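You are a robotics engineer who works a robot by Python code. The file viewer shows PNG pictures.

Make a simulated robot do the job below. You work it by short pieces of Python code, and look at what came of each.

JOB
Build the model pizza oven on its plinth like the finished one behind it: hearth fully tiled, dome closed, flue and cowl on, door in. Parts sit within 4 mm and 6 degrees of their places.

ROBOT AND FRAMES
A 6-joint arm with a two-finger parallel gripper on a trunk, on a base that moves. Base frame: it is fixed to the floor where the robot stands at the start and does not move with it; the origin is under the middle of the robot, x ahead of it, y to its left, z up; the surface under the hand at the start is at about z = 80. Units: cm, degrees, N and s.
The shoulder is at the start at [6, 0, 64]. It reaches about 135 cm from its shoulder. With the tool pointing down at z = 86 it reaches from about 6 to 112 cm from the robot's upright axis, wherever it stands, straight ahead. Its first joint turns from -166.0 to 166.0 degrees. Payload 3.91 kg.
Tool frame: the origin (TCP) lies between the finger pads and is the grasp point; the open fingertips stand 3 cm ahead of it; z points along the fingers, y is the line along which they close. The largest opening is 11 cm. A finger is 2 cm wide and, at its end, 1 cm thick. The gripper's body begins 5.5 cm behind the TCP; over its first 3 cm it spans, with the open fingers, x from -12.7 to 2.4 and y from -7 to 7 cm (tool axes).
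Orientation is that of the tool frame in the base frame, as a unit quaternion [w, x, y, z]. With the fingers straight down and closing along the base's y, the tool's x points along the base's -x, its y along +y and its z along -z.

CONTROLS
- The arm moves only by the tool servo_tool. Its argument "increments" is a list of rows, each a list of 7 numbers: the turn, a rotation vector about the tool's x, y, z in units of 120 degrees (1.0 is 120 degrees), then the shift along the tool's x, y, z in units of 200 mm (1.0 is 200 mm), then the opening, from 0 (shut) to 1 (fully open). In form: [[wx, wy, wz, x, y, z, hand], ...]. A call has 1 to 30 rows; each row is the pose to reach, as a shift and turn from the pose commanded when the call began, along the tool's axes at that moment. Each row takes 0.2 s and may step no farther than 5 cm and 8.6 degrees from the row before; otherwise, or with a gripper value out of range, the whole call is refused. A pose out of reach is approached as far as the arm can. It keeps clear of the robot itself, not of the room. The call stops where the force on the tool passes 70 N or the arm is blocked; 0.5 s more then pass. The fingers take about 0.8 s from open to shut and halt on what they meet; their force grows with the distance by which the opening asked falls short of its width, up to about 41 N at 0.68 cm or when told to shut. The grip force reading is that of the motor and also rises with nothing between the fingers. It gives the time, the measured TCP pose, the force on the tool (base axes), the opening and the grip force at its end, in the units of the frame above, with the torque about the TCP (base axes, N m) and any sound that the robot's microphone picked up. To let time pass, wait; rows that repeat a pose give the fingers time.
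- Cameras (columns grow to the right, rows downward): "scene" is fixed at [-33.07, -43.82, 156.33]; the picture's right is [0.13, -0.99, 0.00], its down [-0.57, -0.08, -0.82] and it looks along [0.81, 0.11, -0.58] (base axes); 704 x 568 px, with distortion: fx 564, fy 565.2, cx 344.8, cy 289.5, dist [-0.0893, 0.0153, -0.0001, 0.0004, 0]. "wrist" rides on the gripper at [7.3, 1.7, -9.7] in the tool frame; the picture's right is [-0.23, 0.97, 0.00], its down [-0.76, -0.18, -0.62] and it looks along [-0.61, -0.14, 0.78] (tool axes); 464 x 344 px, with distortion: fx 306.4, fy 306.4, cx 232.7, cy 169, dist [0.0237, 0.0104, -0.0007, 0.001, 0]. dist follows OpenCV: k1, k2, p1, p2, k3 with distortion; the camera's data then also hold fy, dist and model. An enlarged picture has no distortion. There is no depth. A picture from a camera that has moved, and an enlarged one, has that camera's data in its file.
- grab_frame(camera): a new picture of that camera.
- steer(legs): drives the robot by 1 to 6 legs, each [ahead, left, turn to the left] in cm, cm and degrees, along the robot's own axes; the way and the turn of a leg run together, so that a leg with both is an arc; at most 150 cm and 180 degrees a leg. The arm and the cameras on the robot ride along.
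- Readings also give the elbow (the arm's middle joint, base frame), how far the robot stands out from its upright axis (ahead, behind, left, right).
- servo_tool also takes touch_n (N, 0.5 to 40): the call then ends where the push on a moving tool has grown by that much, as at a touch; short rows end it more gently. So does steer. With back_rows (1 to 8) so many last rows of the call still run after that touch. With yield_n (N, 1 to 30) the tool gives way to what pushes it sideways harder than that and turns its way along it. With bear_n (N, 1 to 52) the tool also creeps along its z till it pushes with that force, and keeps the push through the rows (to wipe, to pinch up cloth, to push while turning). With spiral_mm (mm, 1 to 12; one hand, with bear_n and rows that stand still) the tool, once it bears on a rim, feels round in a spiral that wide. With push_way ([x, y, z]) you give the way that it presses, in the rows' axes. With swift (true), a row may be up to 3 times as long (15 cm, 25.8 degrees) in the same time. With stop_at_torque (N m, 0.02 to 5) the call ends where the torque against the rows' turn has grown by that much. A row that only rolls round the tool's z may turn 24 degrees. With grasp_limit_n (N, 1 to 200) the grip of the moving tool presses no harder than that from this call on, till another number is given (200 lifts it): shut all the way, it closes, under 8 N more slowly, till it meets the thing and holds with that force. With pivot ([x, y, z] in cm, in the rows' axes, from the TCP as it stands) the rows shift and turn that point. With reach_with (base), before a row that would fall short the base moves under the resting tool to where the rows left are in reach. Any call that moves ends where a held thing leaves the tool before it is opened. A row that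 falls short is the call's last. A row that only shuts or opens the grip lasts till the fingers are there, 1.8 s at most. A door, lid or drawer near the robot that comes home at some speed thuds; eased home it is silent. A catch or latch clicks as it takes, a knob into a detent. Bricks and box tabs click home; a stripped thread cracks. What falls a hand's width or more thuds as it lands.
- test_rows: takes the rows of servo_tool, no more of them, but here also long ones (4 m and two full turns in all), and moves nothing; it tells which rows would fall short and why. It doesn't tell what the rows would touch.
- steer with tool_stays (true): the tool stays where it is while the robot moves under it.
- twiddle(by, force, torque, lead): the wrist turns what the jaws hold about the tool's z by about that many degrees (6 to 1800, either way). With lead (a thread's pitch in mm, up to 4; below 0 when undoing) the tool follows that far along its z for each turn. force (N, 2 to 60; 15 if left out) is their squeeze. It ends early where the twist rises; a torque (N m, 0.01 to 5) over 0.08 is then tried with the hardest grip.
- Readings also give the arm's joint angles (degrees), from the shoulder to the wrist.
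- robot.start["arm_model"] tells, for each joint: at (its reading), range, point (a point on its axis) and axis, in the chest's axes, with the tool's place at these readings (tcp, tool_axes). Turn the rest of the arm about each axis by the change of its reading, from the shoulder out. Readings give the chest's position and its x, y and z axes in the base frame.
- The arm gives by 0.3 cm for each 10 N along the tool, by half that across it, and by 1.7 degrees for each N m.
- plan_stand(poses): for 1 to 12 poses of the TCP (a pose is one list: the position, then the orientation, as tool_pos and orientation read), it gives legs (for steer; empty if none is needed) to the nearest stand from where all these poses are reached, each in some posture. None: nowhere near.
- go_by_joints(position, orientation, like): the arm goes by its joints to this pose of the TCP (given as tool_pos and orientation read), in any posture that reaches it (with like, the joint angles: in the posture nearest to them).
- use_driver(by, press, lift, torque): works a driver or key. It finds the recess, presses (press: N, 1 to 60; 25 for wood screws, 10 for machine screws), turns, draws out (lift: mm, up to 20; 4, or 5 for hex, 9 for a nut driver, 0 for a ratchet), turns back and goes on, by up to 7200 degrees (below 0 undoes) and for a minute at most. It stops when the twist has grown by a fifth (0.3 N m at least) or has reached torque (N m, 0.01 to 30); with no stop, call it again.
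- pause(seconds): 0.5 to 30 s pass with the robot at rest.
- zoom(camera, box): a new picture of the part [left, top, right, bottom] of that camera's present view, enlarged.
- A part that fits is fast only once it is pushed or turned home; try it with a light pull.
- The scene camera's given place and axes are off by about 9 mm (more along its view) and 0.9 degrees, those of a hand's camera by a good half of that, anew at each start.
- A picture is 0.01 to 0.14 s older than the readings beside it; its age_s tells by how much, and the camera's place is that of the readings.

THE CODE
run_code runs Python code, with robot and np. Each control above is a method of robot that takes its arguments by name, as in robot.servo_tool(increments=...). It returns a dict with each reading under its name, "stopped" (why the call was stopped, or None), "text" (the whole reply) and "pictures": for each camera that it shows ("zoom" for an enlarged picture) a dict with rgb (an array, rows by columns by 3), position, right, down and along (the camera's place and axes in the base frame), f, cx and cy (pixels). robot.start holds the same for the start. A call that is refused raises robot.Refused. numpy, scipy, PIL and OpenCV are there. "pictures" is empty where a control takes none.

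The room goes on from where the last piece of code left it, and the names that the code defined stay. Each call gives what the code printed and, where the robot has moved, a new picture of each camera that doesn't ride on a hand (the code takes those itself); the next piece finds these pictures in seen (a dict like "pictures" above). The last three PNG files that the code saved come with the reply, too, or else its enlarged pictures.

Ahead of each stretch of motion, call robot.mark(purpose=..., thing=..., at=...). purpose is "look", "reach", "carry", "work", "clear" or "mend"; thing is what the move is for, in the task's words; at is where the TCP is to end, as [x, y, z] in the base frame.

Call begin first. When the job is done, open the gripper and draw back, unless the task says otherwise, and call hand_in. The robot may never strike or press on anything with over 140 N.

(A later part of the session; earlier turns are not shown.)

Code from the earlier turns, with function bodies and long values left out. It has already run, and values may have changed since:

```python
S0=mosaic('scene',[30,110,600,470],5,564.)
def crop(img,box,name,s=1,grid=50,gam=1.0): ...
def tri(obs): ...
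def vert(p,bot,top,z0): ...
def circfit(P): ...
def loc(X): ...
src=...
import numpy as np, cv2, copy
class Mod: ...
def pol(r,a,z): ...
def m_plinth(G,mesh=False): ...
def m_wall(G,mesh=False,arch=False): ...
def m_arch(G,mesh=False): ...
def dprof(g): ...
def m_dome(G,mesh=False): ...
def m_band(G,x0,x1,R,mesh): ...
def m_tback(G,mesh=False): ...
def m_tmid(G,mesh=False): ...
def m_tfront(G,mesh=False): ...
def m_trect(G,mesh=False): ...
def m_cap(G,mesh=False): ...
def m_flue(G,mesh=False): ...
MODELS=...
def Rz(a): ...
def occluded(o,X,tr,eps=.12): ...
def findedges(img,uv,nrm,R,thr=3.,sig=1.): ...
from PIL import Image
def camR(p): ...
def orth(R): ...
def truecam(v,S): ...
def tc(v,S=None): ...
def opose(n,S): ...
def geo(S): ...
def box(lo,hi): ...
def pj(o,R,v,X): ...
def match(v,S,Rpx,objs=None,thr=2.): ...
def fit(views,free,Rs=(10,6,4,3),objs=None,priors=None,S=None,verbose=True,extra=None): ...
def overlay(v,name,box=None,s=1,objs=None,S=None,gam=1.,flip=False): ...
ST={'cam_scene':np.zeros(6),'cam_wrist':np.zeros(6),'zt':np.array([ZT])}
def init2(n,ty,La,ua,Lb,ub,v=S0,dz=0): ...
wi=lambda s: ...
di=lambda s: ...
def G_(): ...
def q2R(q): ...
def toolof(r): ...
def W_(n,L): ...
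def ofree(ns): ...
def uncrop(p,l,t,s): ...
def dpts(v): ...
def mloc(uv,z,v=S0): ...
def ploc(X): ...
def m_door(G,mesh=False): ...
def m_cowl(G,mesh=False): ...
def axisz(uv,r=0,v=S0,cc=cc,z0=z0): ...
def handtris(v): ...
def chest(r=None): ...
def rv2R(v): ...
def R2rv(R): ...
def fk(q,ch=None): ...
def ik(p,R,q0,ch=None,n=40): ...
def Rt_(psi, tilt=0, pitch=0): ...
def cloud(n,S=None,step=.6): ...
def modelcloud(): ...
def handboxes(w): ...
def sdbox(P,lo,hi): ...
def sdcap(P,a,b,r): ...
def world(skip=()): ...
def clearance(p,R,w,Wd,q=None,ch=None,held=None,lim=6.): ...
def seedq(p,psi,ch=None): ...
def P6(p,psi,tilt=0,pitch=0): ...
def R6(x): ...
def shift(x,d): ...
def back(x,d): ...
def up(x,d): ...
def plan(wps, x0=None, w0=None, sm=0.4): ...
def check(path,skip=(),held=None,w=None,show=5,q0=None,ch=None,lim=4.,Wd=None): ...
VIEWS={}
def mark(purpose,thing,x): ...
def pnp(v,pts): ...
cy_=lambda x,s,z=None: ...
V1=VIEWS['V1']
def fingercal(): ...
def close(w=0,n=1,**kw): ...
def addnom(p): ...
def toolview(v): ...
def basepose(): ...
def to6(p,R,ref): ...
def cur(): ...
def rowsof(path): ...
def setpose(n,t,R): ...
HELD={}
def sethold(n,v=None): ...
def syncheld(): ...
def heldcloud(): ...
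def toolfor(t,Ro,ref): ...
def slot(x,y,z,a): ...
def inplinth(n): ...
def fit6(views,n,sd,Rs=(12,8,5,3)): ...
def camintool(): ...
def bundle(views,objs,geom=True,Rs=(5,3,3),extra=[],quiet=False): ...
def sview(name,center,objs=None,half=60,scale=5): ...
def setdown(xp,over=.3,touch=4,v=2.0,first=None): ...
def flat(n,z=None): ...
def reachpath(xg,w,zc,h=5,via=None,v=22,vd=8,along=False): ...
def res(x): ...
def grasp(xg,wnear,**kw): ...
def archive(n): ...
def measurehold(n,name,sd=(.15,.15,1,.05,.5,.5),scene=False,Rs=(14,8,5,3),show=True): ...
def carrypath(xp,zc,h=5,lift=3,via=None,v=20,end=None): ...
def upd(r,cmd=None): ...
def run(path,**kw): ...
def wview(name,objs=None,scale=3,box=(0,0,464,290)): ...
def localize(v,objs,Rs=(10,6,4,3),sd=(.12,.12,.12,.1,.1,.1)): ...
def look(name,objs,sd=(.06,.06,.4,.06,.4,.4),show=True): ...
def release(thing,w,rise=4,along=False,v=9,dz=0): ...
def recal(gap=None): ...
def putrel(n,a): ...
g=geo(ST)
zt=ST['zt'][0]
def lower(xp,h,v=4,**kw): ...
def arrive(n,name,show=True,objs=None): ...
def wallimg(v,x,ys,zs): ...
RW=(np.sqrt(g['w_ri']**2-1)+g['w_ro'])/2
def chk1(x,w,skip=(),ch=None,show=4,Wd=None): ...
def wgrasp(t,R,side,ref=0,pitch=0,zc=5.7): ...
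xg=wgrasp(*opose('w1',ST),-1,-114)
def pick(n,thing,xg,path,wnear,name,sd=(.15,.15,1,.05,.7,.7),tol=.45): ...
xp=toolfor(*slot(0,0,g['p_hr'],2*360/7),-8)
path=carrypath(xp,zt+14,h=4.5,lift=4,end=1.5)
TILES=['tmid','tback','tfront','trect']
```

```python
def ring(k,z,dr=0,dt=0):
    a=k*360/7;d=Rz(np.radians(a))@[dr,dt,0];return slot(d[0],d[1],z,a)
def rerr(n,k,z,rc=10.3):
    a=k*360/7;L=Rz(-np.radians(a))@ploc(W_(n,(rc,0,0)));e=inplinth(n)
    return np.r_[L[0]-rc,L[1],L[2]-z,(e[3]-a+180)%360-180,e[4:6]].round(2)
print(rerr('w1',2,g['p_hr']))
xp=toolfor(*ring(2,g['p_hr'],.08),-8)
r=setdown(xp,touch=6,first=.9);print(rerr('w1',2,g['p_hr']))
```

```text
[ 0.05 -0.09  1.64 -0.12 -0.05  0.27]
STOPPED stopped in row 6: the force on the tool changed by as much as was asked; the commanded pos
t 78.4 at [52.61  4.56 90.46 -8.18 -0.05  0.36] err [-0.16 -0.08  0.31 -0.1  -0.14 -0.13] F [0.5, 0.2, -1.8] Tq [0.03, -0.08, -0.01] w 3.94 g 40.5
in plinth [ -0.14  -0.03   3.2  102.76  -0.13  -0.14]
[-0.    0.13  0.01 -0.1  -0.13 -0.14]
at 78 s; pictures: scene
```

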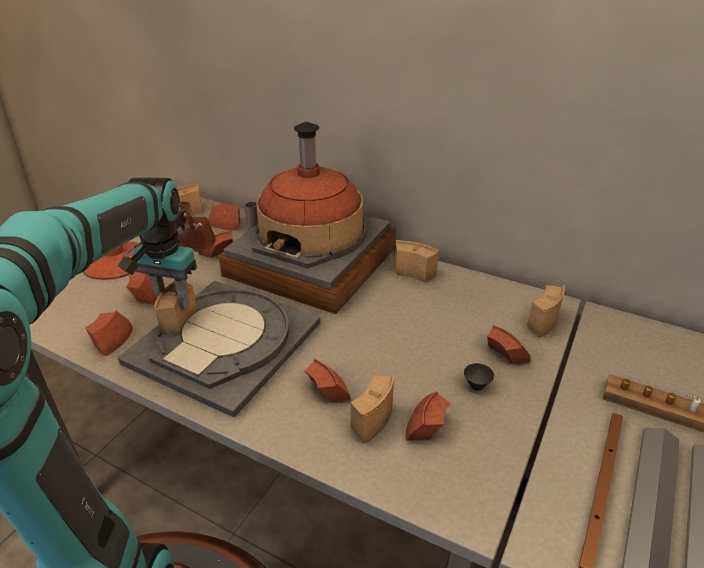

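```python
v=look('w1d',['plinth']+TILES,show=False);print(rerr('w1',2,g['p_hr']))
def after(n,k,z,refs,name,scene=True):
    flat(n,z);HELD.clear();v=wview(name);localize(v,refs);vs=[v]
    if scene: vs.append(sview('s',opose('plinth',ST)[0]+[0,0,z]))
    fit6(vs,n,[.2,.2,1,.2,1,1],Rs=(8,5,3));print('placed',rerr(n,k,z));overlay(v,'c1',[0,0,1400,900],.8);return v
if np.abs(rerr('w1',2,g['p_hr'])[:3]).max()<.16:
    r=release('wall block',5.6,5);after('w1',2,g['p_hr'],['plinth']+TILES,'w1e')
    xg=wgrasp(*opose('w3',ST),-1,-108,0)
    path=reachpath(xg,6.4,zt+16,h=5.5,via=[P6([57,-26,zt+17],-62),P6([70,-42,zt+16],-100)]);check(path,show=8)
```

```text
n 139 med|r| 0.22 inl 0.98
view shift [-0.01 -0.04  0.03  0.06  0.03  0.01] sd [0.08 0.09 0.06 0.03 0.02 0.03]
n 79 med|r| 0.52 inl 0.92
w1 moved [-0.01  0.    0.01  0.    0.05  0.02] sd [0.03 0.03 0.1  0.03 0.16 0.19]
in plinth [ -0.09   0.01   3.23 102.8   -0.12  -0.11] held [ -0.04 -10.49   7.2 ] [-90.22  -0.44  -0.06]
[ 0.03  0.07  0.03 -0.06 -0.12 -0.11]
t 80.8 at [52.72  4.59 95.41 -8.19  0.01  0.38] err [ 0.04  0.   -0.07 -0.03  0.06  0.06] F [0.3, 0.5, 0.1] Tq [0.02, 0.02, -0.01] w 5.63 g 0.1
n 160 med|r| 0.23 inl 0.95
view shift [ 0.02 -0.03  0.02  0.07 -0.01  0.01] sd [0.08 0.09 0.07 0.04 0.04 0.04]
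n 188 med|r| 0.34 inl 0.95
w1 moved [ 0.02 -0.01  0.04 -0.02 -0.17 -0.09] sd [0.03 0.02 0.13 0.04 0.18 0.2 ]
placed [ 0.03  0.05 -0.01 -0.02 -0.17 -0.09]
rows 22 ikerr 0.0 jmargin [132.  73.  34. 164.  31.  94.] | F-/w3 1.21@20, f-/w3 1.22@19, f+/w3 1.25@19, F+/w3 1.25@20, f+/w1 1.73@0, cam/model 2.09@15, body/roomwall 2.66@19, f-/w1 2.76@0
at 81 s; pictures: scene, c1.png
```

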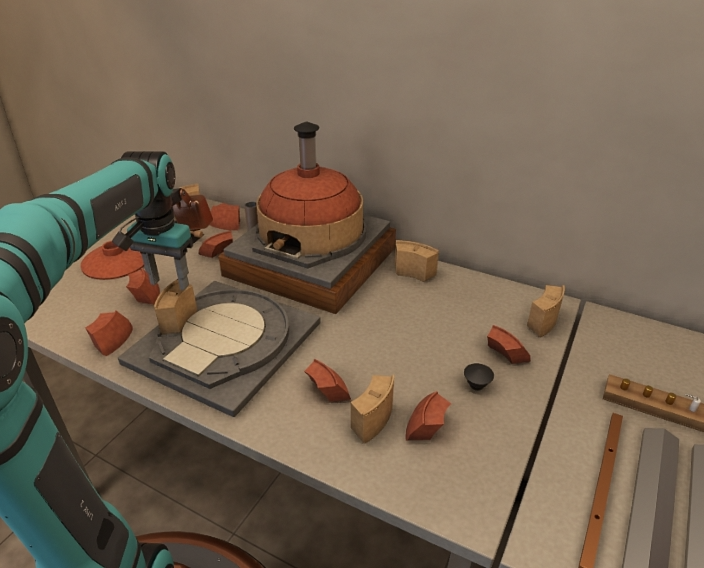

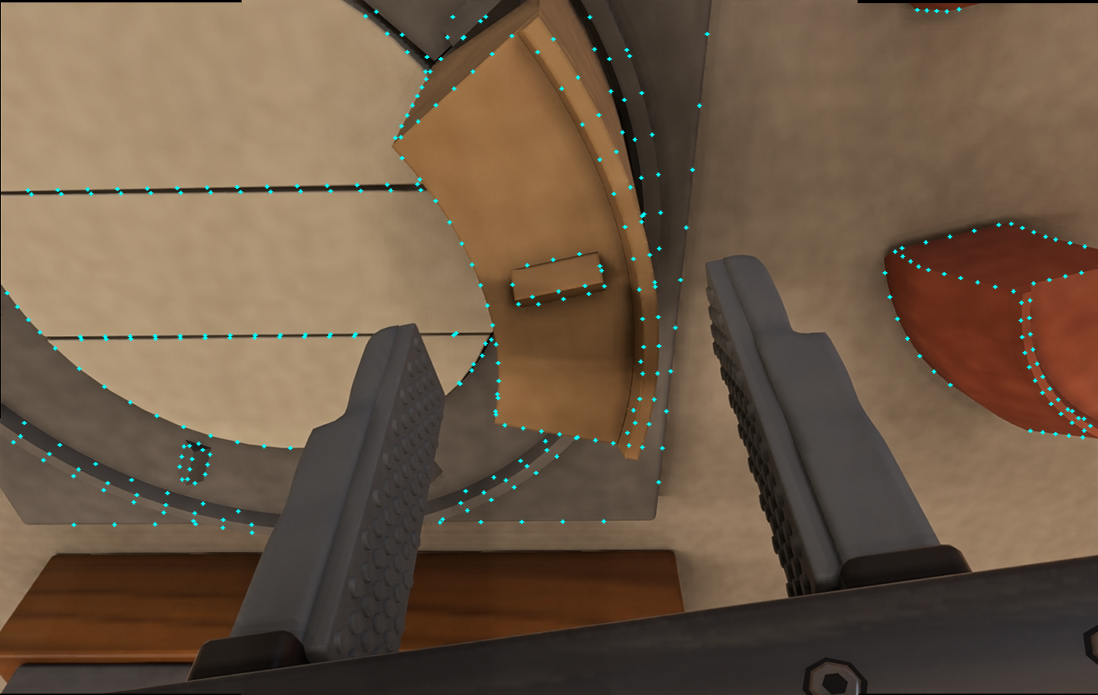

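```python
flat('w1',g['p_hr'])
ok=pick('w3','wall block',xg,path,4.9,'w3')
def nbr_path(k,z,ref,zc,via,dr=.6,dt=0,h=9.5,end=1.3,lift=4):
    xp=toolfor(*ring(k,z,dr,dt),ref);return xp,carrypath(xp,zc,h=h,lift=lift,via=via,end=end)
x0=cur()
xp=toolfor(*ring(1,g['p_hr'],.35,-.35),-59);xs=toolfor(*ring(1,g['p_hr'],0,-2.5),-59)
path=plan([(up(x0,4),0,10),(P6([74,-43,zt+15.5],-104),0,18),(P6([61,-30,zt+16],-85),0,20),(P6([58,-12,zt+15.5],-64),0,20),(up(xs,3.2),0,14),(up(xp,1.4),0,6)]);check(path,skip=['w3'],held=heldcloud(),w=3.9,show=8)
```

```text
t 86.2 at [  81.64  -43.85   87.08 -107.94    0.1     0.09] err [ 0.09 -0.08 -0.16  0.29  0.1   0.09] F [0.1, 0.2, -0.7] Tq [-0.02, 0.01, 0.01] w 6.29 g 0.1
n 84 med|r| 0.35 inl 0.81
view shift [ 0.06 -0.01  0.06  0.02 -0.12 -0.11] sd [0.09 0.09 0.07 0.02 0.02 0.02]
off [ 0.12 -0.19 -0.27  0.34  0.11  0.15]
t 87.7 at [  81.58  -43.59   87.25 -108.26    0.05   -0.16] err [ 0.03  0.18  0.01 -0.03  0.05 -0.16] F [0.7, -0.3, -0.2] Tq [0.09, -0.08, -0.03] w 3.92 g 41.5 mean force: [0.57, 0.09, 0.1]
n 76 med|r| 0.35 inl 0.89
w3 moved [ 0.01 -0.    0.05 -0.03 -0.09 -0.02] sd [0.04 0.03 0.1  0.03 0.2  0.22]
held [ -0.17 -10.5    7.25] [-90.08   0.08  -0.07]
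rows 22 ikerr 0.01 jmargin [132.  79.  37. 164.  32.  94.] | held/w1 0.61@21, held/plinth 0.8@21, held/tmid 1.08@21, held/tback 1.12@21, held/model 1.14@9, cam/model 2.53@0, over/model 2.63@18, body/roomwall 2.68@0
at 88 s; pictures: scene, c2.png, c1.png
```

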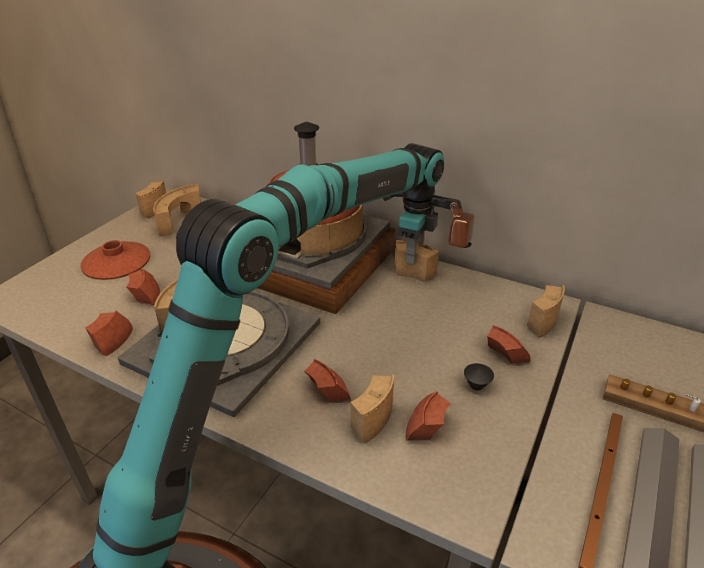

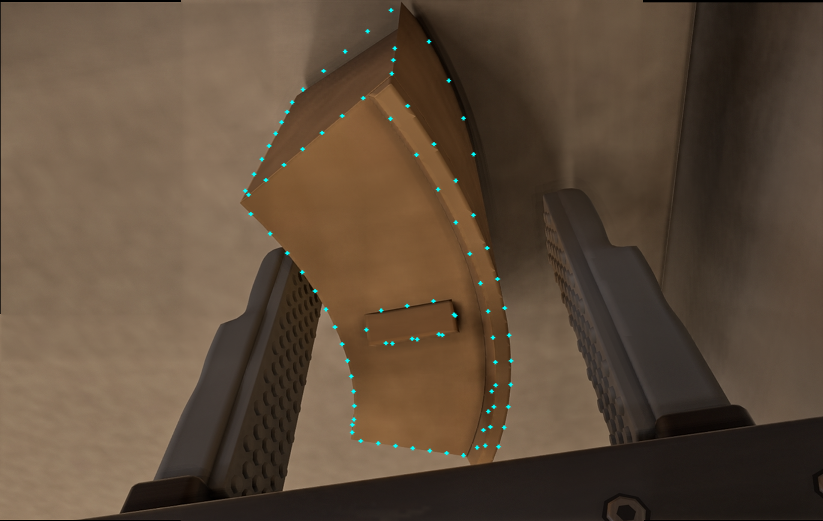

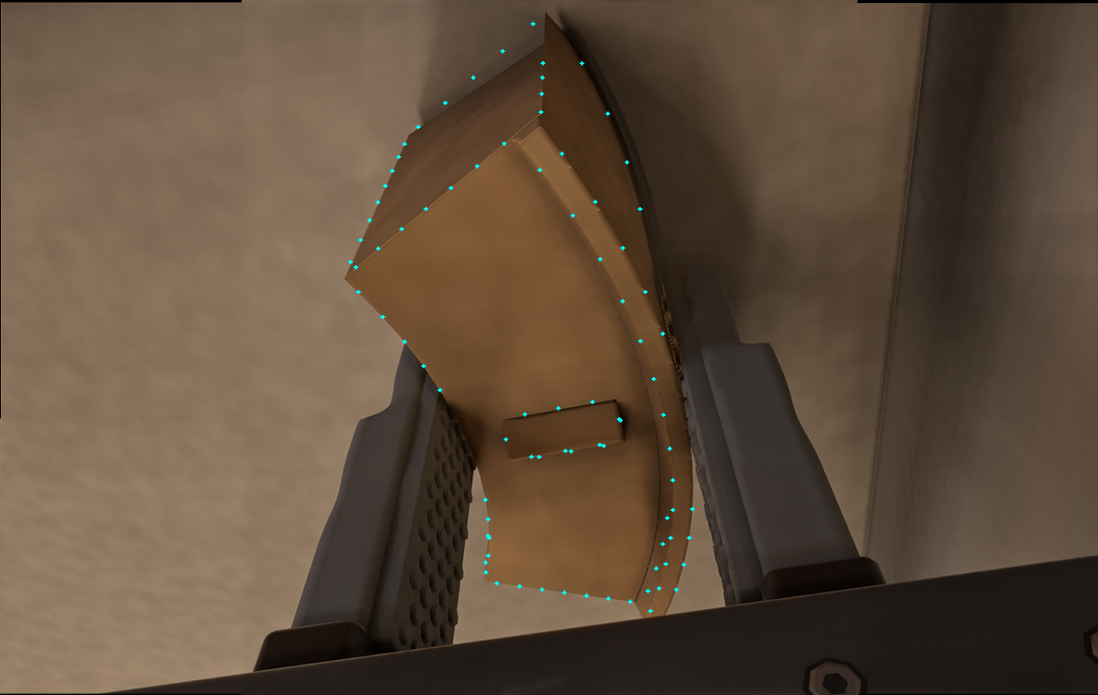

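```python
crop(VIEWS['w3b']['rgb'],[400,0,850,380],'c1',2.5,0,gam=.55)
crop(V1['rgb'],[680,560,840,800],'c2',4,0,gam=.5)
crop(S0['rgb'],[1860,680,1960,880],'c3',5,0,gam=.6)
```

```text
at 88 s; pictures: c1.png, c2.png, c3.png
```

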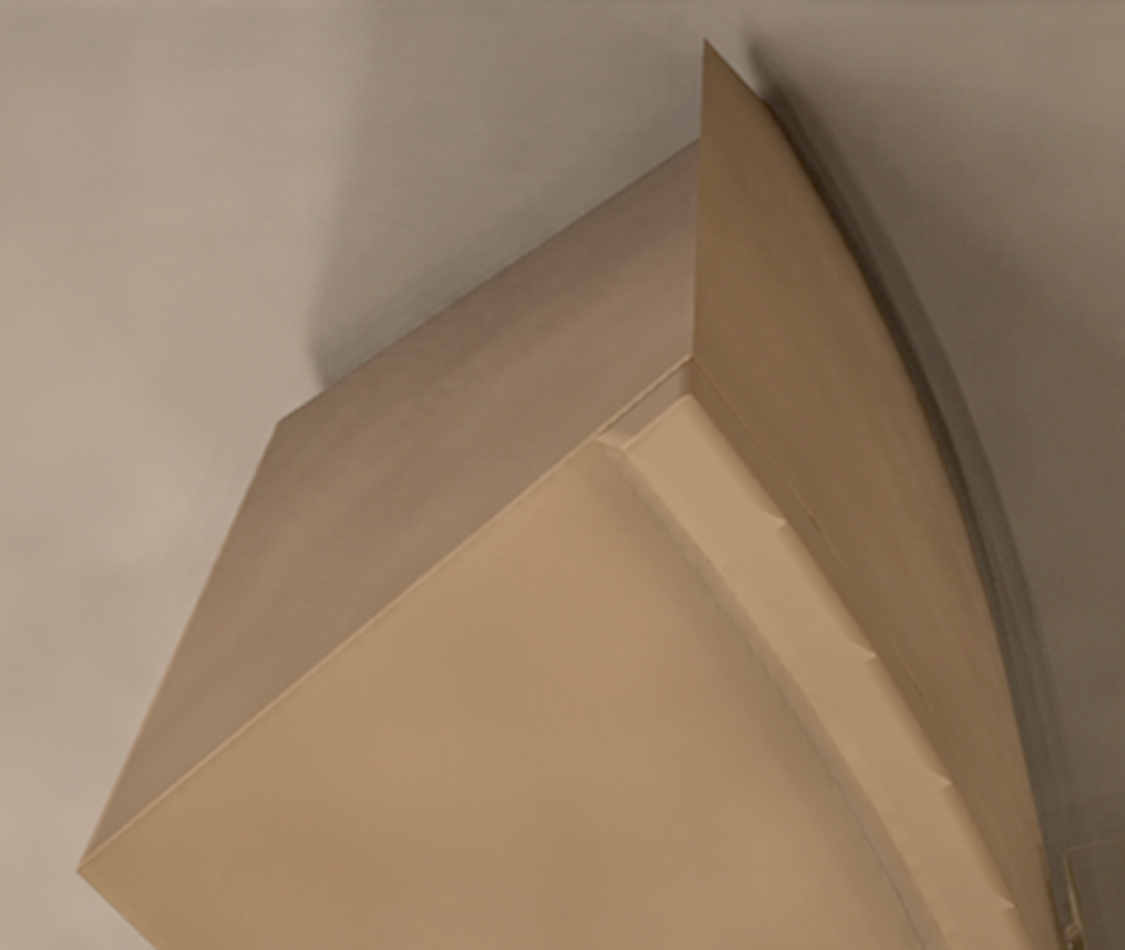

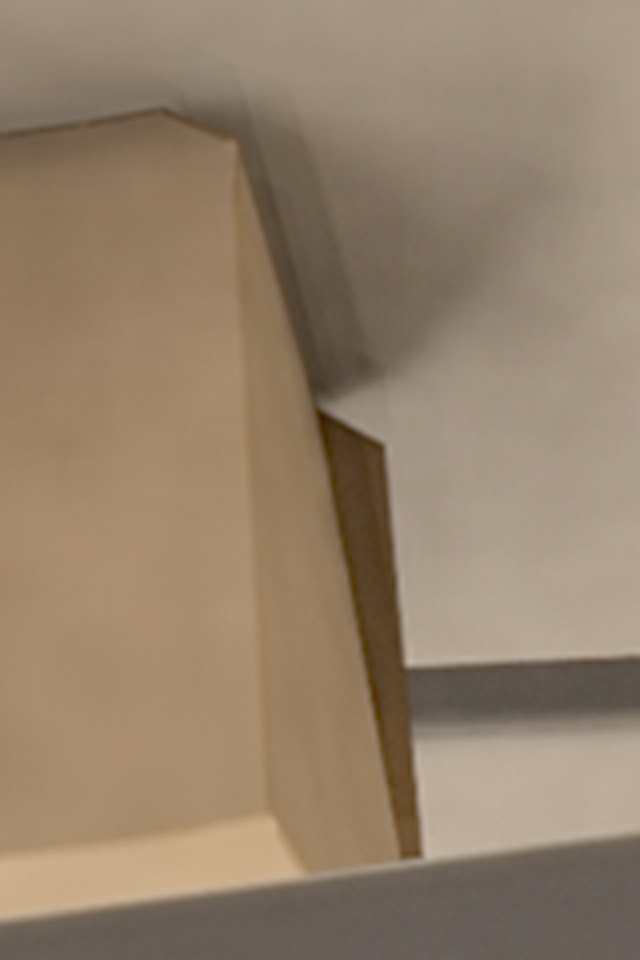

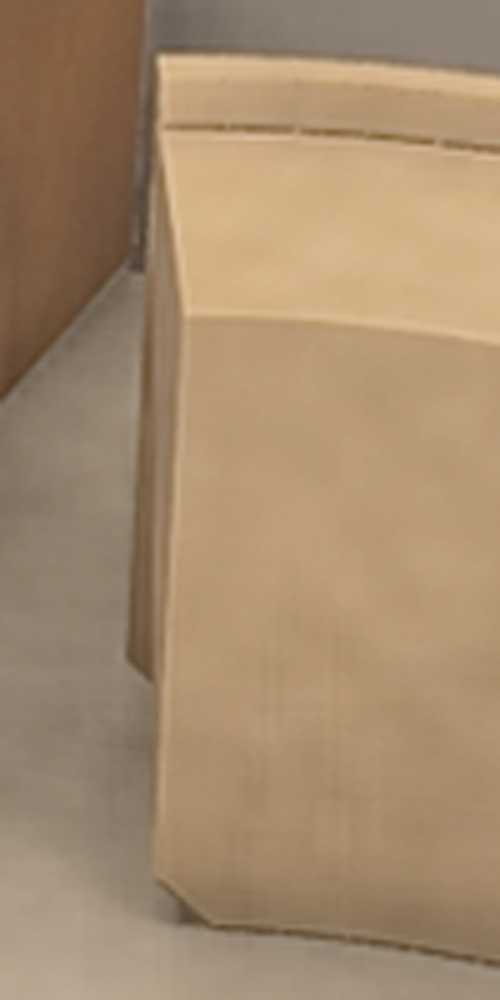

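```python
a=src.index('def m_wall');b=src.index('def m_arch');exec(src[a:b].replace("m.line(pol(ri,a,ch),pol(ro,a,ch),5,.4)","m.line(pol(ri,a,ch),pol(ro,a,ch),5,.3 if (a<0)!=arch else 0)"));MODELS['wall']=m_wall
path=plan([(up(x0,4),0,10),(P6([73,-44,zt+16],-104),0,18),(P6([58.5,-31,zt+16.5],-85),0,20),(P6([56.5,-12,zt+15.5],-64),0,20),(up(xs,3.2),0,14),(up(xp,1.4),0,6)]);check(path,skip=['w3'],held=heldcloud(),w=3.9,show=8)
mark('carry','wall block',xp);r=run(path)
v=look('w3c',['plinth','w1']+TILES);print(rerr('w3',1,g['p_hr']))
```

```text
rows 23 ikerr 0.01 jmargin [131.  77.  37. 164.  32.  94.] | held/w1 0.61@22, held/plinth 0.8@22, held/tmid 1.08@22, held/tback 1.12@22, cam/model 2.53@0, over/model 2.63@20, body/roomwall 2.68@0, f-/w1 3.02@22
t 93.5 at [ 60.61  -0.36  91.97 -59.46   0.14  -0.17] err [-0.08  0.1   0.07 -0.08  0.07 -0.09] F [0.3, 0.9, -4.7] Tq [0.02, -0.02, 0.0] w 3.92 g 41.0
n 139 med|r| 0.4 inl 0.98
view shift [-0.08  0.05 -0.02  0.03  0.07  0.07] sd [0.05 0.09 0.05 0.02 0.01 0.03]
n 76 med|r| 0.42 inl 0.84
w3 moved [ 0.   -0.   -0.03 -0.01 -0.03 -0.01] sd [0.02 0.03 0.09 0.03 0.17 0.18]
in plinth [ 0.38  0.17  4.79 51.3  -0.17  0.14] held [ -0.17 -10.49   7.26] [-90.05   0.04  -0.08]
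[ 0.36 -0.21  1.55 -0.12 -0.17  0.14]
at 93 s; pictures: scene, c1.png
```

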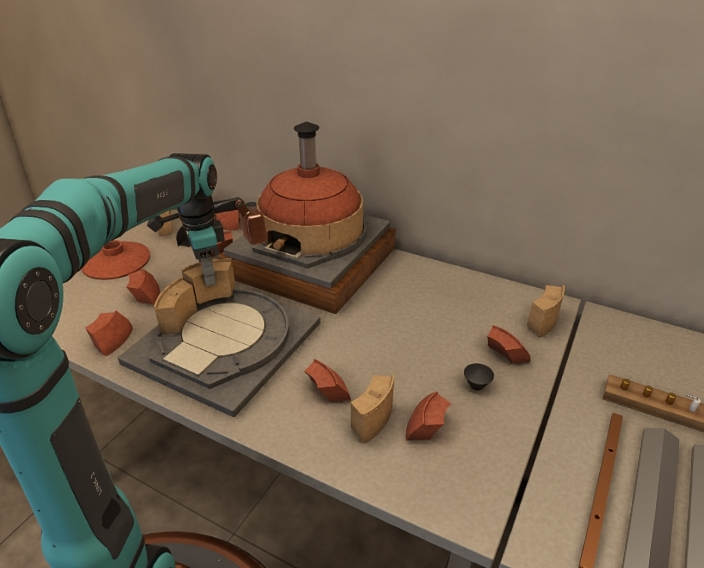

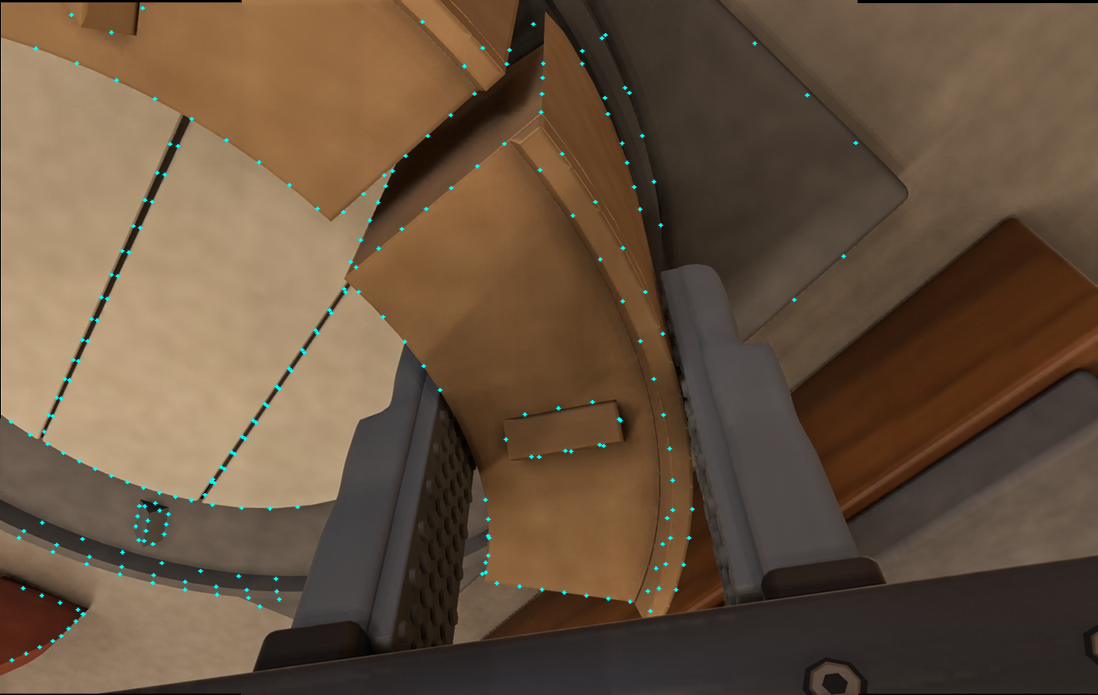

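```python
def bias(xp,cmd,k=.3):
    d=(cur()-cmd[:6])*k;d[2]=0;return xp+d
xq=bias(toolfor(*ring(1,g['p_hr'],.07,0),-59),path[-1])
r=setdown(xq,touch=6,first=.85)
v=look('w3d',['plinth']+TILES,show=False);print(rerr('w3',1,g['p_hr']));Image.fromarray(v['rgb'][::2,::2]).save('c1.png')
```

```text
STOPPED stopped in row 6: the force on the tool changed by as much as was asked; the commanded pos
t 95.5 at [ 60.18  -0.22  90.45 -59.47   0.13  -0.32] err [-0.07  0.03  0.25 -0.09  0.   -0.23] F [-0.2, 0.1, -2.5] Tq [0.0, -0.04, 0.02] w 3.92 g 41.0
in plinth [-0.06  0.08  3.18 51.31 -0.28  0.05]
n 118 med|r| 0.29 inl 0.97
view shift [ 0.02 -0.03  0.05  0.03 -0.05  0.08] sd [0.09 0.1  0.06 0.03 0.03 0.04]
n 69 med|r| 0.39 inl 0.86
w3 moved [-0.01  0.    0.    0.    0.09  0.02] sd [0.03 0.04 0.09 0.03 0.19 0.2 ]
in plinth [-0.    0.06  3.26 51.36 -0.18  0.03] held [ -0.17 -10.5    7.25] [-90.05   0.14  -0.06]
[ 0.04  0.02  0.03 -0.07 -0.18  0.03]
at 95 s; pictures: scene, c1.png
```

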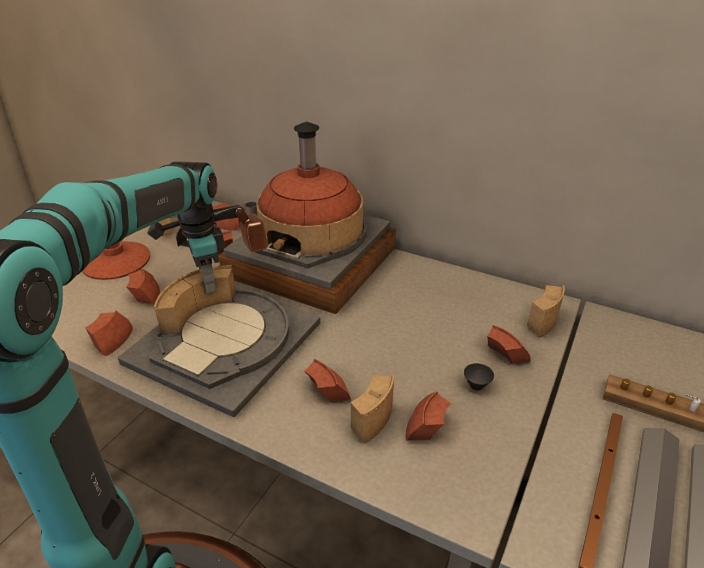

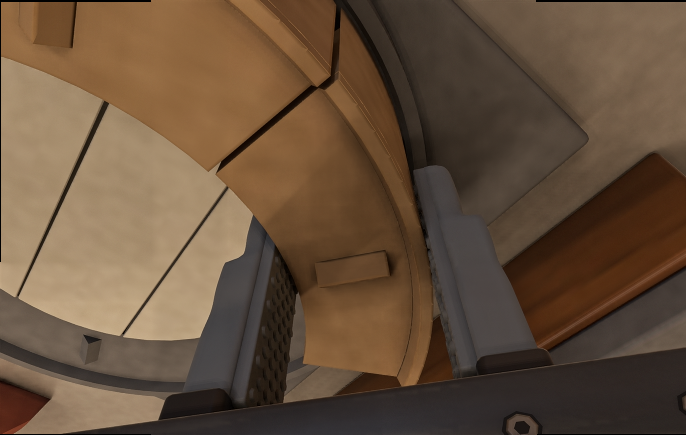

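```python
r=release('wall block',5.6,5);after('w3',1,g['p_hr'],['plinth']+TILES,'w3e');flat('w3',g['p_hr'])
xg=wgrasp(*opose('w2',ST),1,-24,0)
path=reachpath(xg,6.4,zt+15.5,h=5.5);check(path,show=8)
```

```text
t 97.8 at [ 60.2   -0.35  95.49 -59.44   0.05  -0.02] err [-0.03 -0.09 -0.04 -0.02 -0.05  0.3 ] F [-0.4, 0.1, 0.0] Tq [0.01, 0.01, -0.04] w 5.61 g 0.0
n 168 med|r| 0.24 inl 0.96
view shift [ 0.04 -0.    0.03  0.02 -0.01  0.03] sd [0.08 0.08 0.06 0.04 0.04 0.03]
n 135 med|r| 0.38 inl 0.95
w3 moved [ 0.03 -0.01  0.01 -0.06 -0.16 -0.3 ] sd [0.05 0.04 0.14 0.07 0.21 0.45]
placed [ 0.06  0.01 -0.01 -0.06 -0.16 -0.3 ]
rows 16 ikerr 0.01 jmargin [110.  70.  26. 164.  37. 115.] | F+/w2 1.21@14, f+/w2 1.22@13, f-/w2 1.25@13, F-/w2 1.25@14, f+/w3 1.74@0, f-/d2 2.73@15, f+/d1 2.93@15, f-/w3 2.94@0
at 98 s; pictures: scene, c1.png
```

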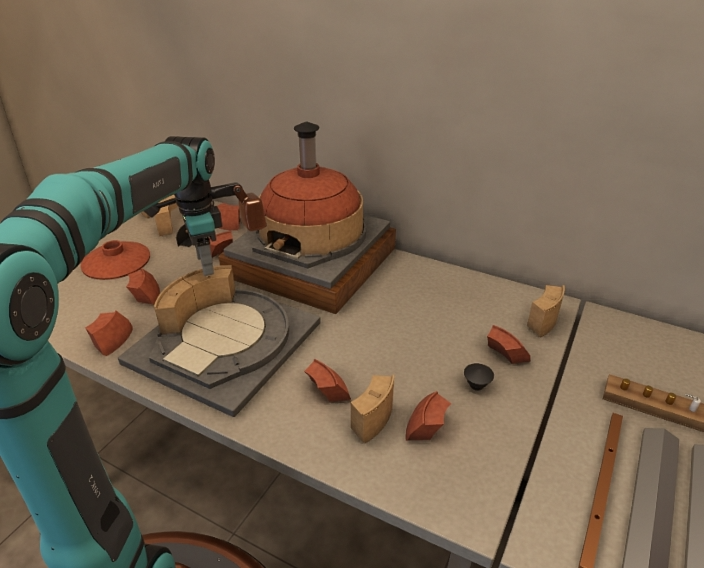

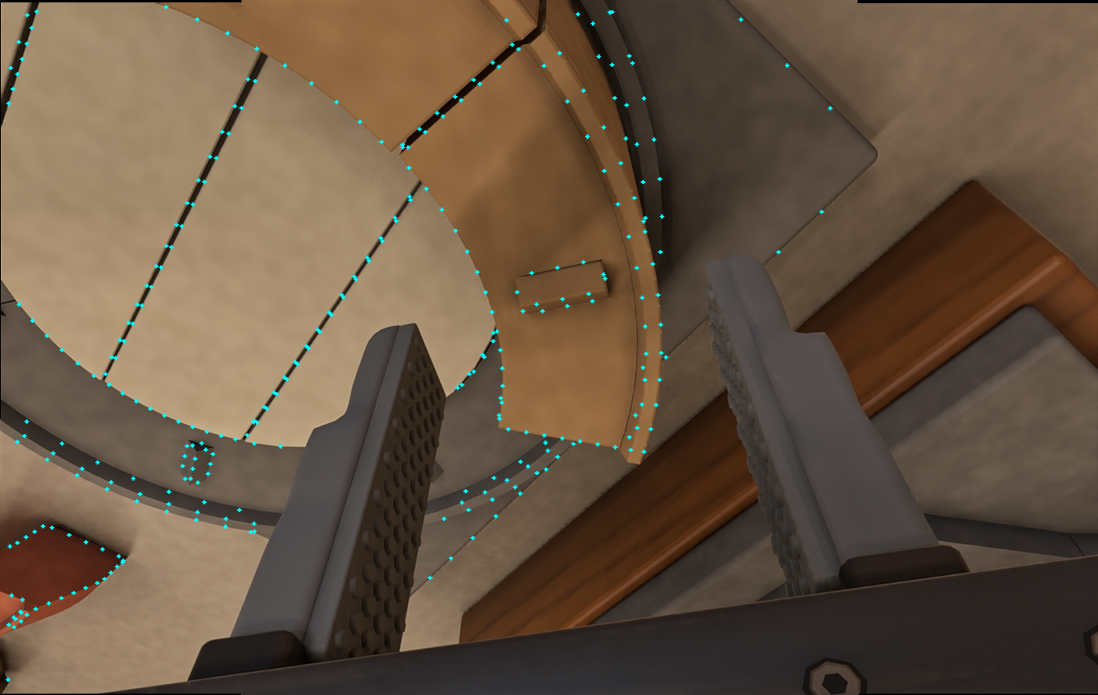

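```python
ok=pick('w2','wall block',xg,path,4.9,'w2')
x0=cur();xp=toolfor(*ring(0,g['p_hr'],.35,-.35),69);xs=toolfor(*ring(0,g['p_hr'],0,-2.5),69)
path=plan([(up(x0,4.5),0,10),(P6([37,-35,zt+15.5],-14),0,18),(P6([54,-18,zt+15.5],55),0,20),(up(xs,3.2),0,14),(up(xp,1.4),0,6)]);check(path,skip=['w2'],held=heldcloud(),w=3.9,show=8)
```

```text
t 102.3 at [ 33.61 -38.52  87.17 -24.03  -0.18   0.07] err [-0.02  0.1  -0.07 -0.11 -0.18  0.07] F [-0.3, 1.1, -0.5] Tq [-0.02, -0.04, 0.01] w 6.4 g 0.2
n 97 med|r| 0.34 inl 0.82
view shift [ 0.04  0.    0.01  0.09 -0.03 -0.02] sd [0.09 0.08 0.07 0.02 0.02 0.02]
off [ 0.08  0.08 -0.09 -0.1  -0.22  0.09]
t 103.7 at [ 33.57 -38.61  87.16 -23.92   0.05   0.03] err [-0.05  0.01 -0.08  0.01  0.05  0.03] F [2.1, 0.6, 0.0] Tq [-0.11, -0.06, -0.02] w 3.93 g 40.7 mean force: [0.32, 0.64, 0.24]
n 75 med|r| 0.31 inl 0.93
w2 moved [-0.05  0.02  0.23 -0.04  0.06  0.08] sd [0.03 0.02 0.13 0.03 0.15 0.16]
held [-0.   10.55  7.15] [89.77  0.09  0.13]
rows 20 ikerr 0.01 jmargin [110.  72.  27. 164.  37.  91.] | held/w3 0.57@19, held/plinth 0.8@19, held/tback 1.09@19, f+/w3 3.2@19, held/d1 3.21@4, F+/w3 3.24@19, held/d2 3.47@0, f-/d2 3.95@0
at 104 s; pictures: scene, c2.png, c1.png
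```

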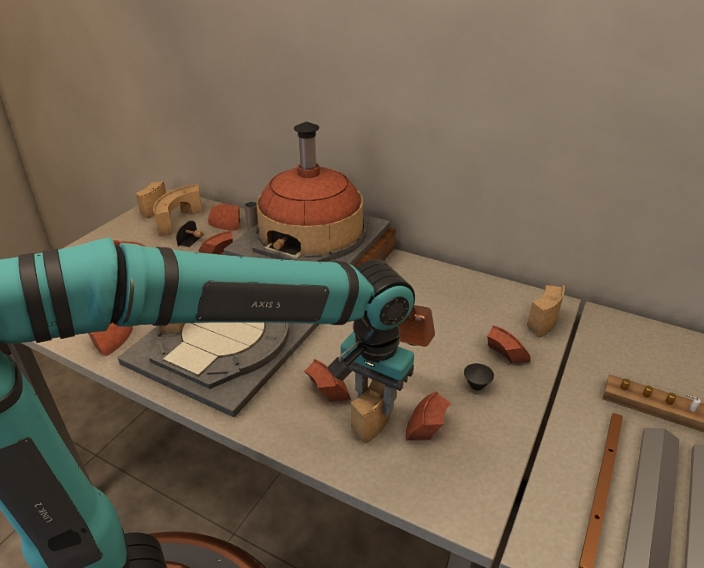

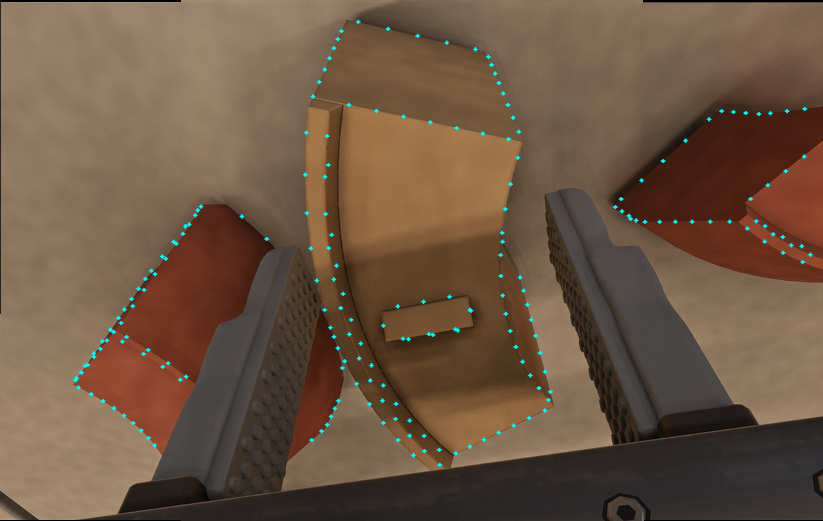

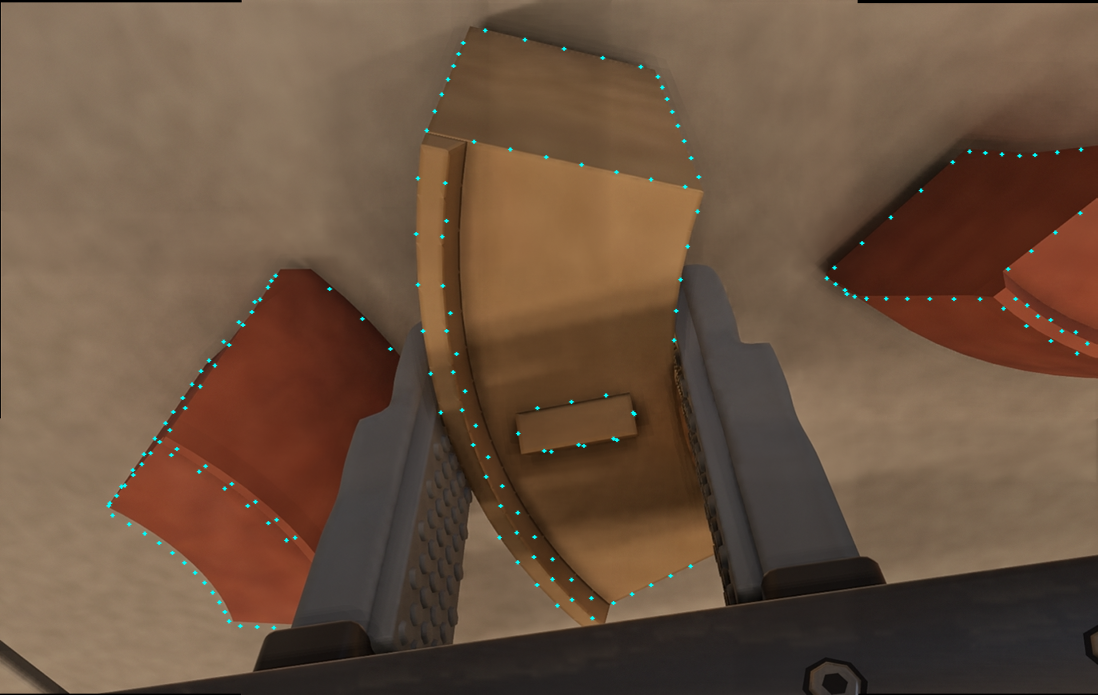

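```python
def place(n,thing,k,z,ref,path,refs,name,dr=.07,dt=0,touch=6,first=.85,lim=(.7,.6)):
    mark('carry',thing,toolfor(*ring(k,z,dr,dt),ref));r=run(path)
    if r['stopped']: return False
    v=look(name+'c',refs);e=rerr(n,k,z);print('hover',e)
    if abs(e[0])>lim[0] or abs(e[1])>lim[1] or np.abs(e[3:]).max()>1.5: return False
    r=setdown(bias(toolfor(*ring(k,z,dr,dt),ref),path[-1]),touch=touch,first=first)
    v=look(name+'d',refs,show=False);e=rerr(n,k,z);print('down',e);Image.fromarray(v['rgb'][::2,::2]).save('c2.png');return abs(e[2])<.1 and np.abs(e[:2]).max()<.2
print(place('w2','wall block',0,g['p_hr'],69,path,['plinth','w1']+TILES,'w2'))
```

```text
t 108.2 at [61.27 -9.99 91.84 69.05  0.37  0.04] err [-0.04  0.06  0.    0.01  0.23 -0.05] F [0.1, 0.2, -4.5] Tq [-0.01, -0.02, 0.03] w 3.93 g 40.7
n 73 med|r| 0.42 inl 1.0
view shift [ 0.03  0.03 -0.    0.04  0.07  0.12] sd [0.1  0.1  0.07 0.04 0.04 0.04]
n 73 med|r| 0.45 inl 0.79
w2 moved [ 0.01 -0.01 -0.02 -0.02 -0.01 -0.09] sd [0.02 0.02 0.14 0.03 0.15 0.15]
in plinth [ 0.33 -0.22  4.69 -0.02  0.06 -0.28] held [ 0.   10.54  7.17] [89.8   0.08  0.05]
hover [ 0.33 -0.22  1.52 -0.02  0.06 -0.28]
STOPPED stopped in row 6: the force on the tool changed by as much as was asked; the commanded pos
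t 110.2 at [60.94 -9.6  90.42 69.11 -0.07  0.26] err [-0.23 -0.02  0.29  0.04 -0.17  0.2 ] F [-0.4, 0.0, -4.9] Tq [0.0, 0.0, 0.01] w 3.93 g 41.0
in plinth [-0.17 -0.1   3.22  0.04 -0.18  0.12]
n 52 med|r| 0.61 inl 0.75
view shift [ 0.04 -0.03 -0.01  0.09 -0.07  0.17] sd [0.1  0.11 0.09 0.04 0.04 0.04]
n 73 med|r| 0.29 inl 0.95
w2 moved [ 0.01  0.    0.01 -0.01  0.05 -0.06] sd [0.02 0.02 0.13 0.03 0.14 0.15]
in plinth [-0.05 -0.12  3.39  0.04 -0.08  0.04] held [-0.   10.53  7.18] [89.79  0.12 -0.01]
down [-0.05 -0.11  0.16  0.04 -0.08  0.04]
False
at 110 s; pictures: scene, c1.png, c2.png
```

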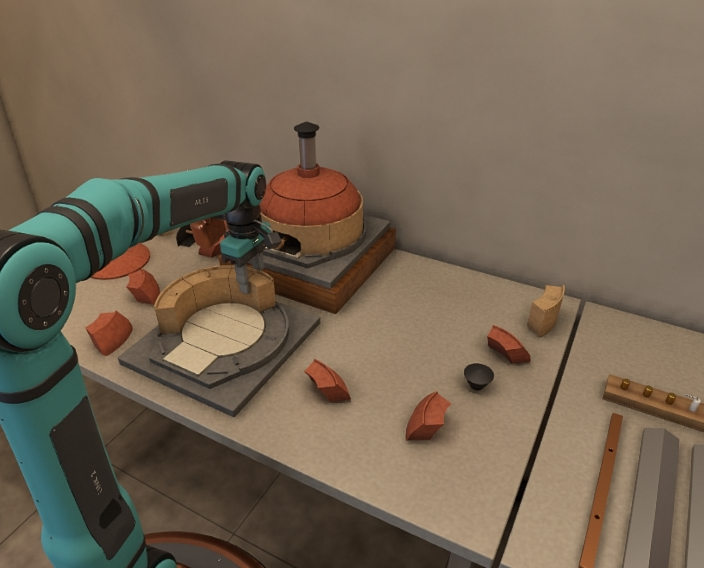

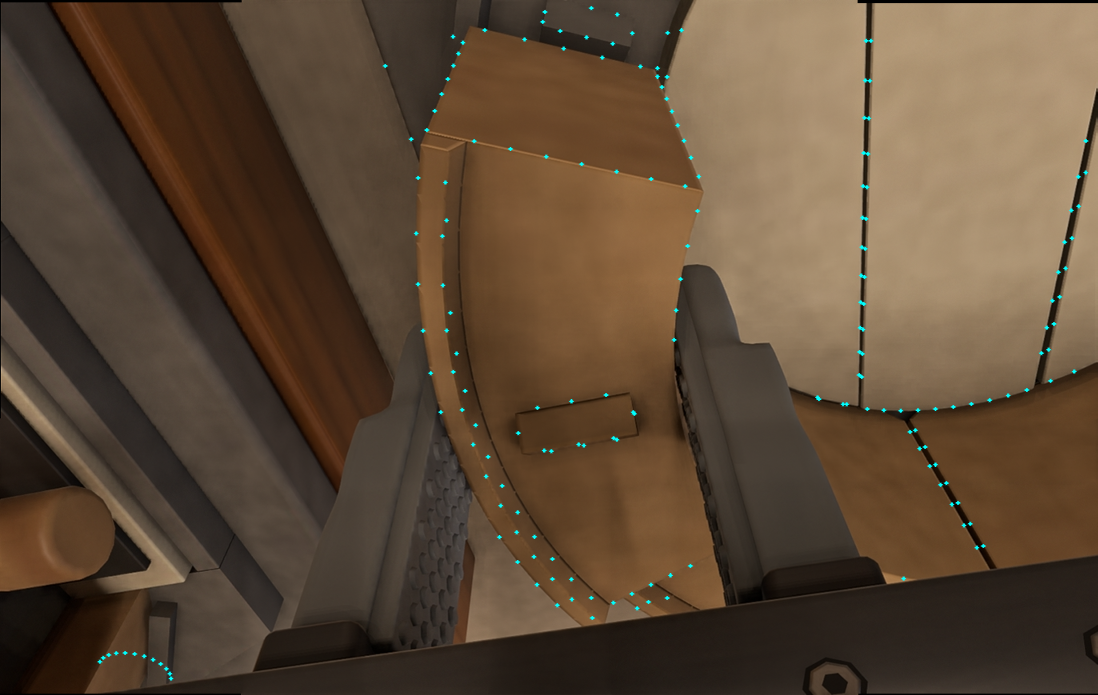

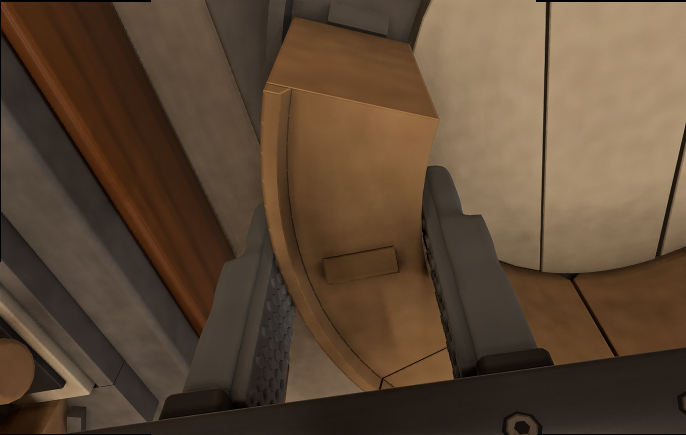

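```python
s=sview('s',W_('plinth',(5,0,6)),half=60,scale=6)
keep=ST['o_w2'].copy();fit6([s],'w2',[.15,.15,.3,.15,.2,.2],Rs=(6,4,3));print(rerr('w2',0,g['p_hr']))
overlay(s,'c1',None,None,objs=['w2','w3','w1','tback']);crop(s['rgb'],[450,150,850,500],'c2',3,0)
```

```text
n 81 med|r| 0.42 inl 0.95
w2 moved [-0.03  0.02  0.06 -0.05 -0.03 -0.  ] sd [0.11 0.05 0.23 0.08 0.17 0.18]
[-0.08 -0.09  0.11  0.09 -0.11  0.03]
at 110 s; pictures: c1.png, c2.png
```

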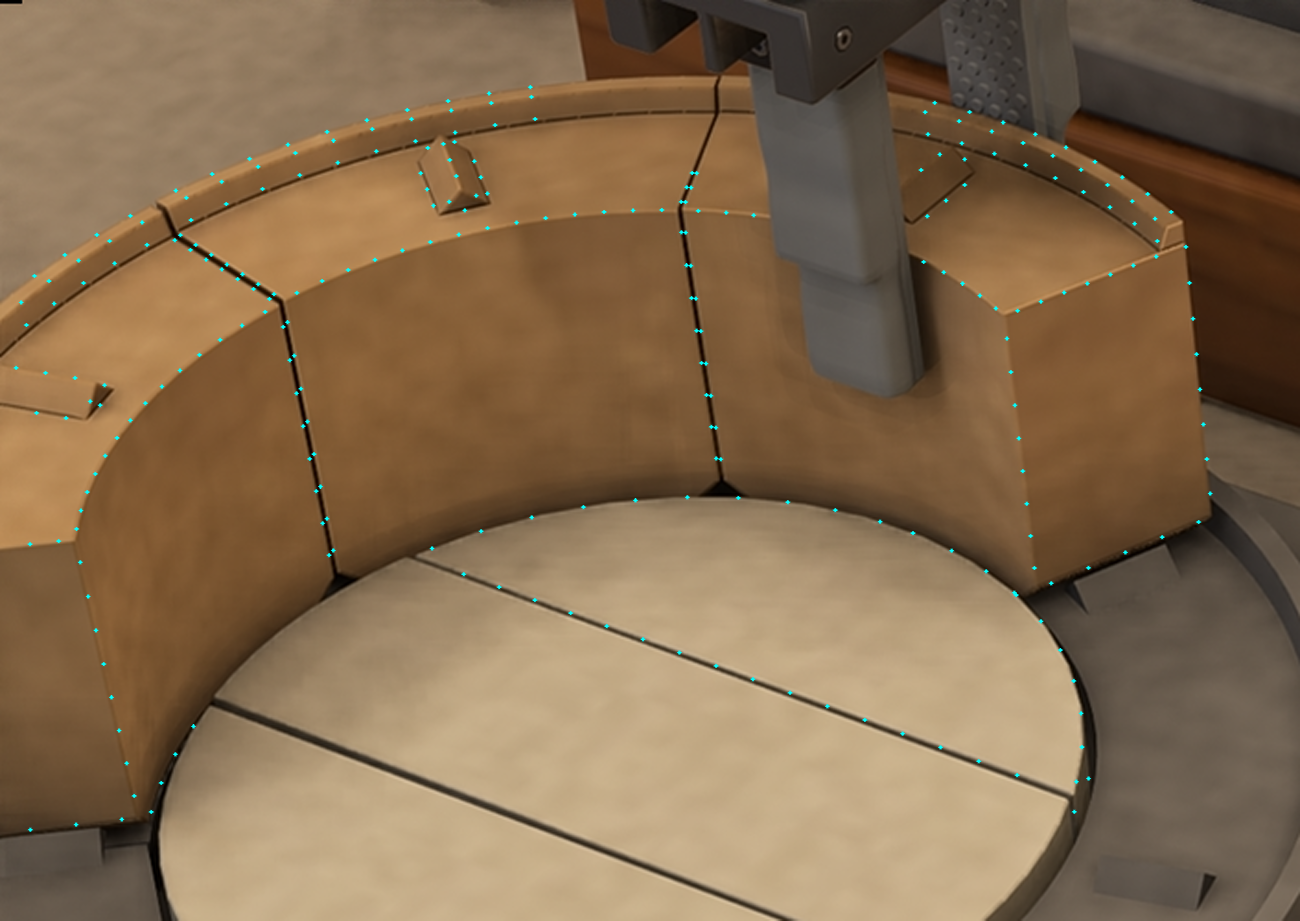

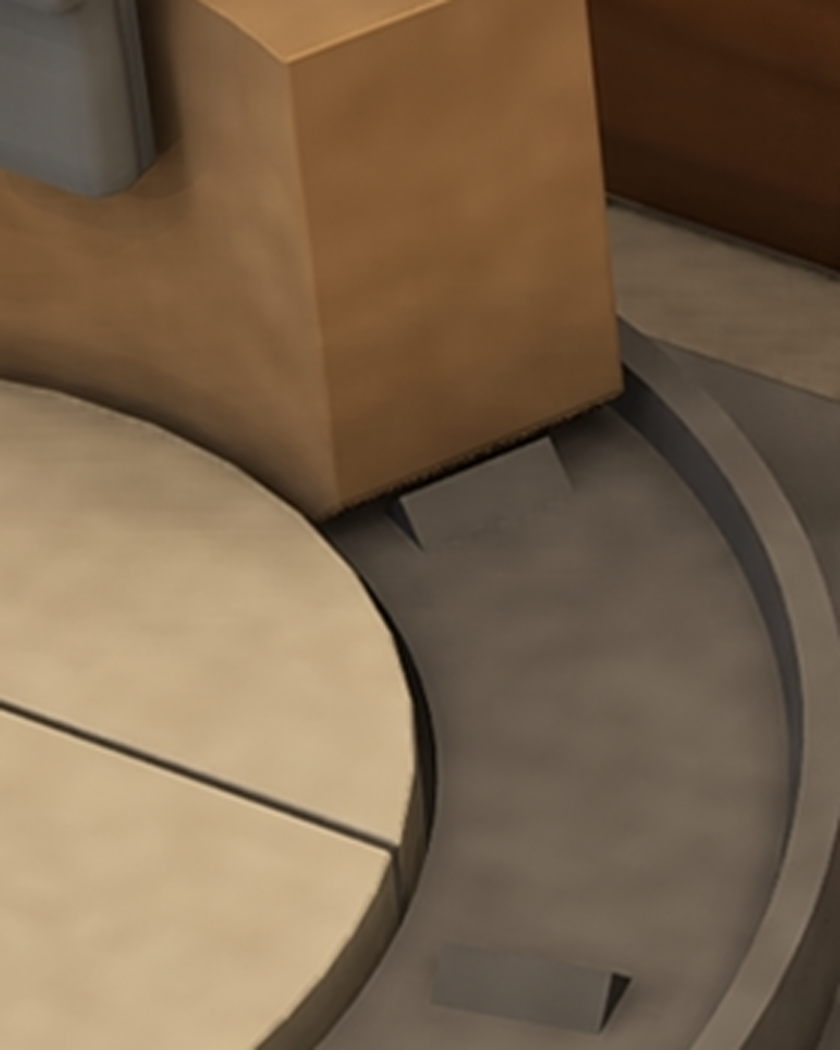

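```python
t_,R_=opose('plinth',ST);x0=cur();x1=shift(x0,R_@[.16,.08,0])
r=run(np.array([np.r_[up(x1,z),0] for z in(0,-.05,-.15,-.25,-.35)]),touch_n=6);syncheld()
v=wview('w2f');s=sview('s',W_('plinth',(5,0,6)),half=60,scale=6)
fit6([s],'w2',[.1,.1,.3,.1,.2,.2],Rs=(6,4,3));print(rerr('w2',0,g['p_hr']));Image.fromarray(v['rgb'][::2,::2]).save('c2.png')
```

```text
STOPPED stopped in row 5: the force on the tool changed by as much as was asked; the commanded pos
t 111.6 at [61.1  -9.56 90.47 69.23 -0.5   0.33] err [-0.11  0.09  0.22  0.13 -0.45  0.13] F [-1.7, 0.0, -4.9] Tq [0.0, 0.18, 0.1] w 3.93 g 41.3
n 81 med|r| 0.44 inl 0.95
w2 moved [ 0.06 -0.01  0.03  0.05 -0.06 -0.03] sd [0.08 0.04 0.22 0.06 0.17 0.18]
[-0.02  0.02  0.09  0.19 -0.27  0.46]
at 112 s; pictures: scene, c2.png
```

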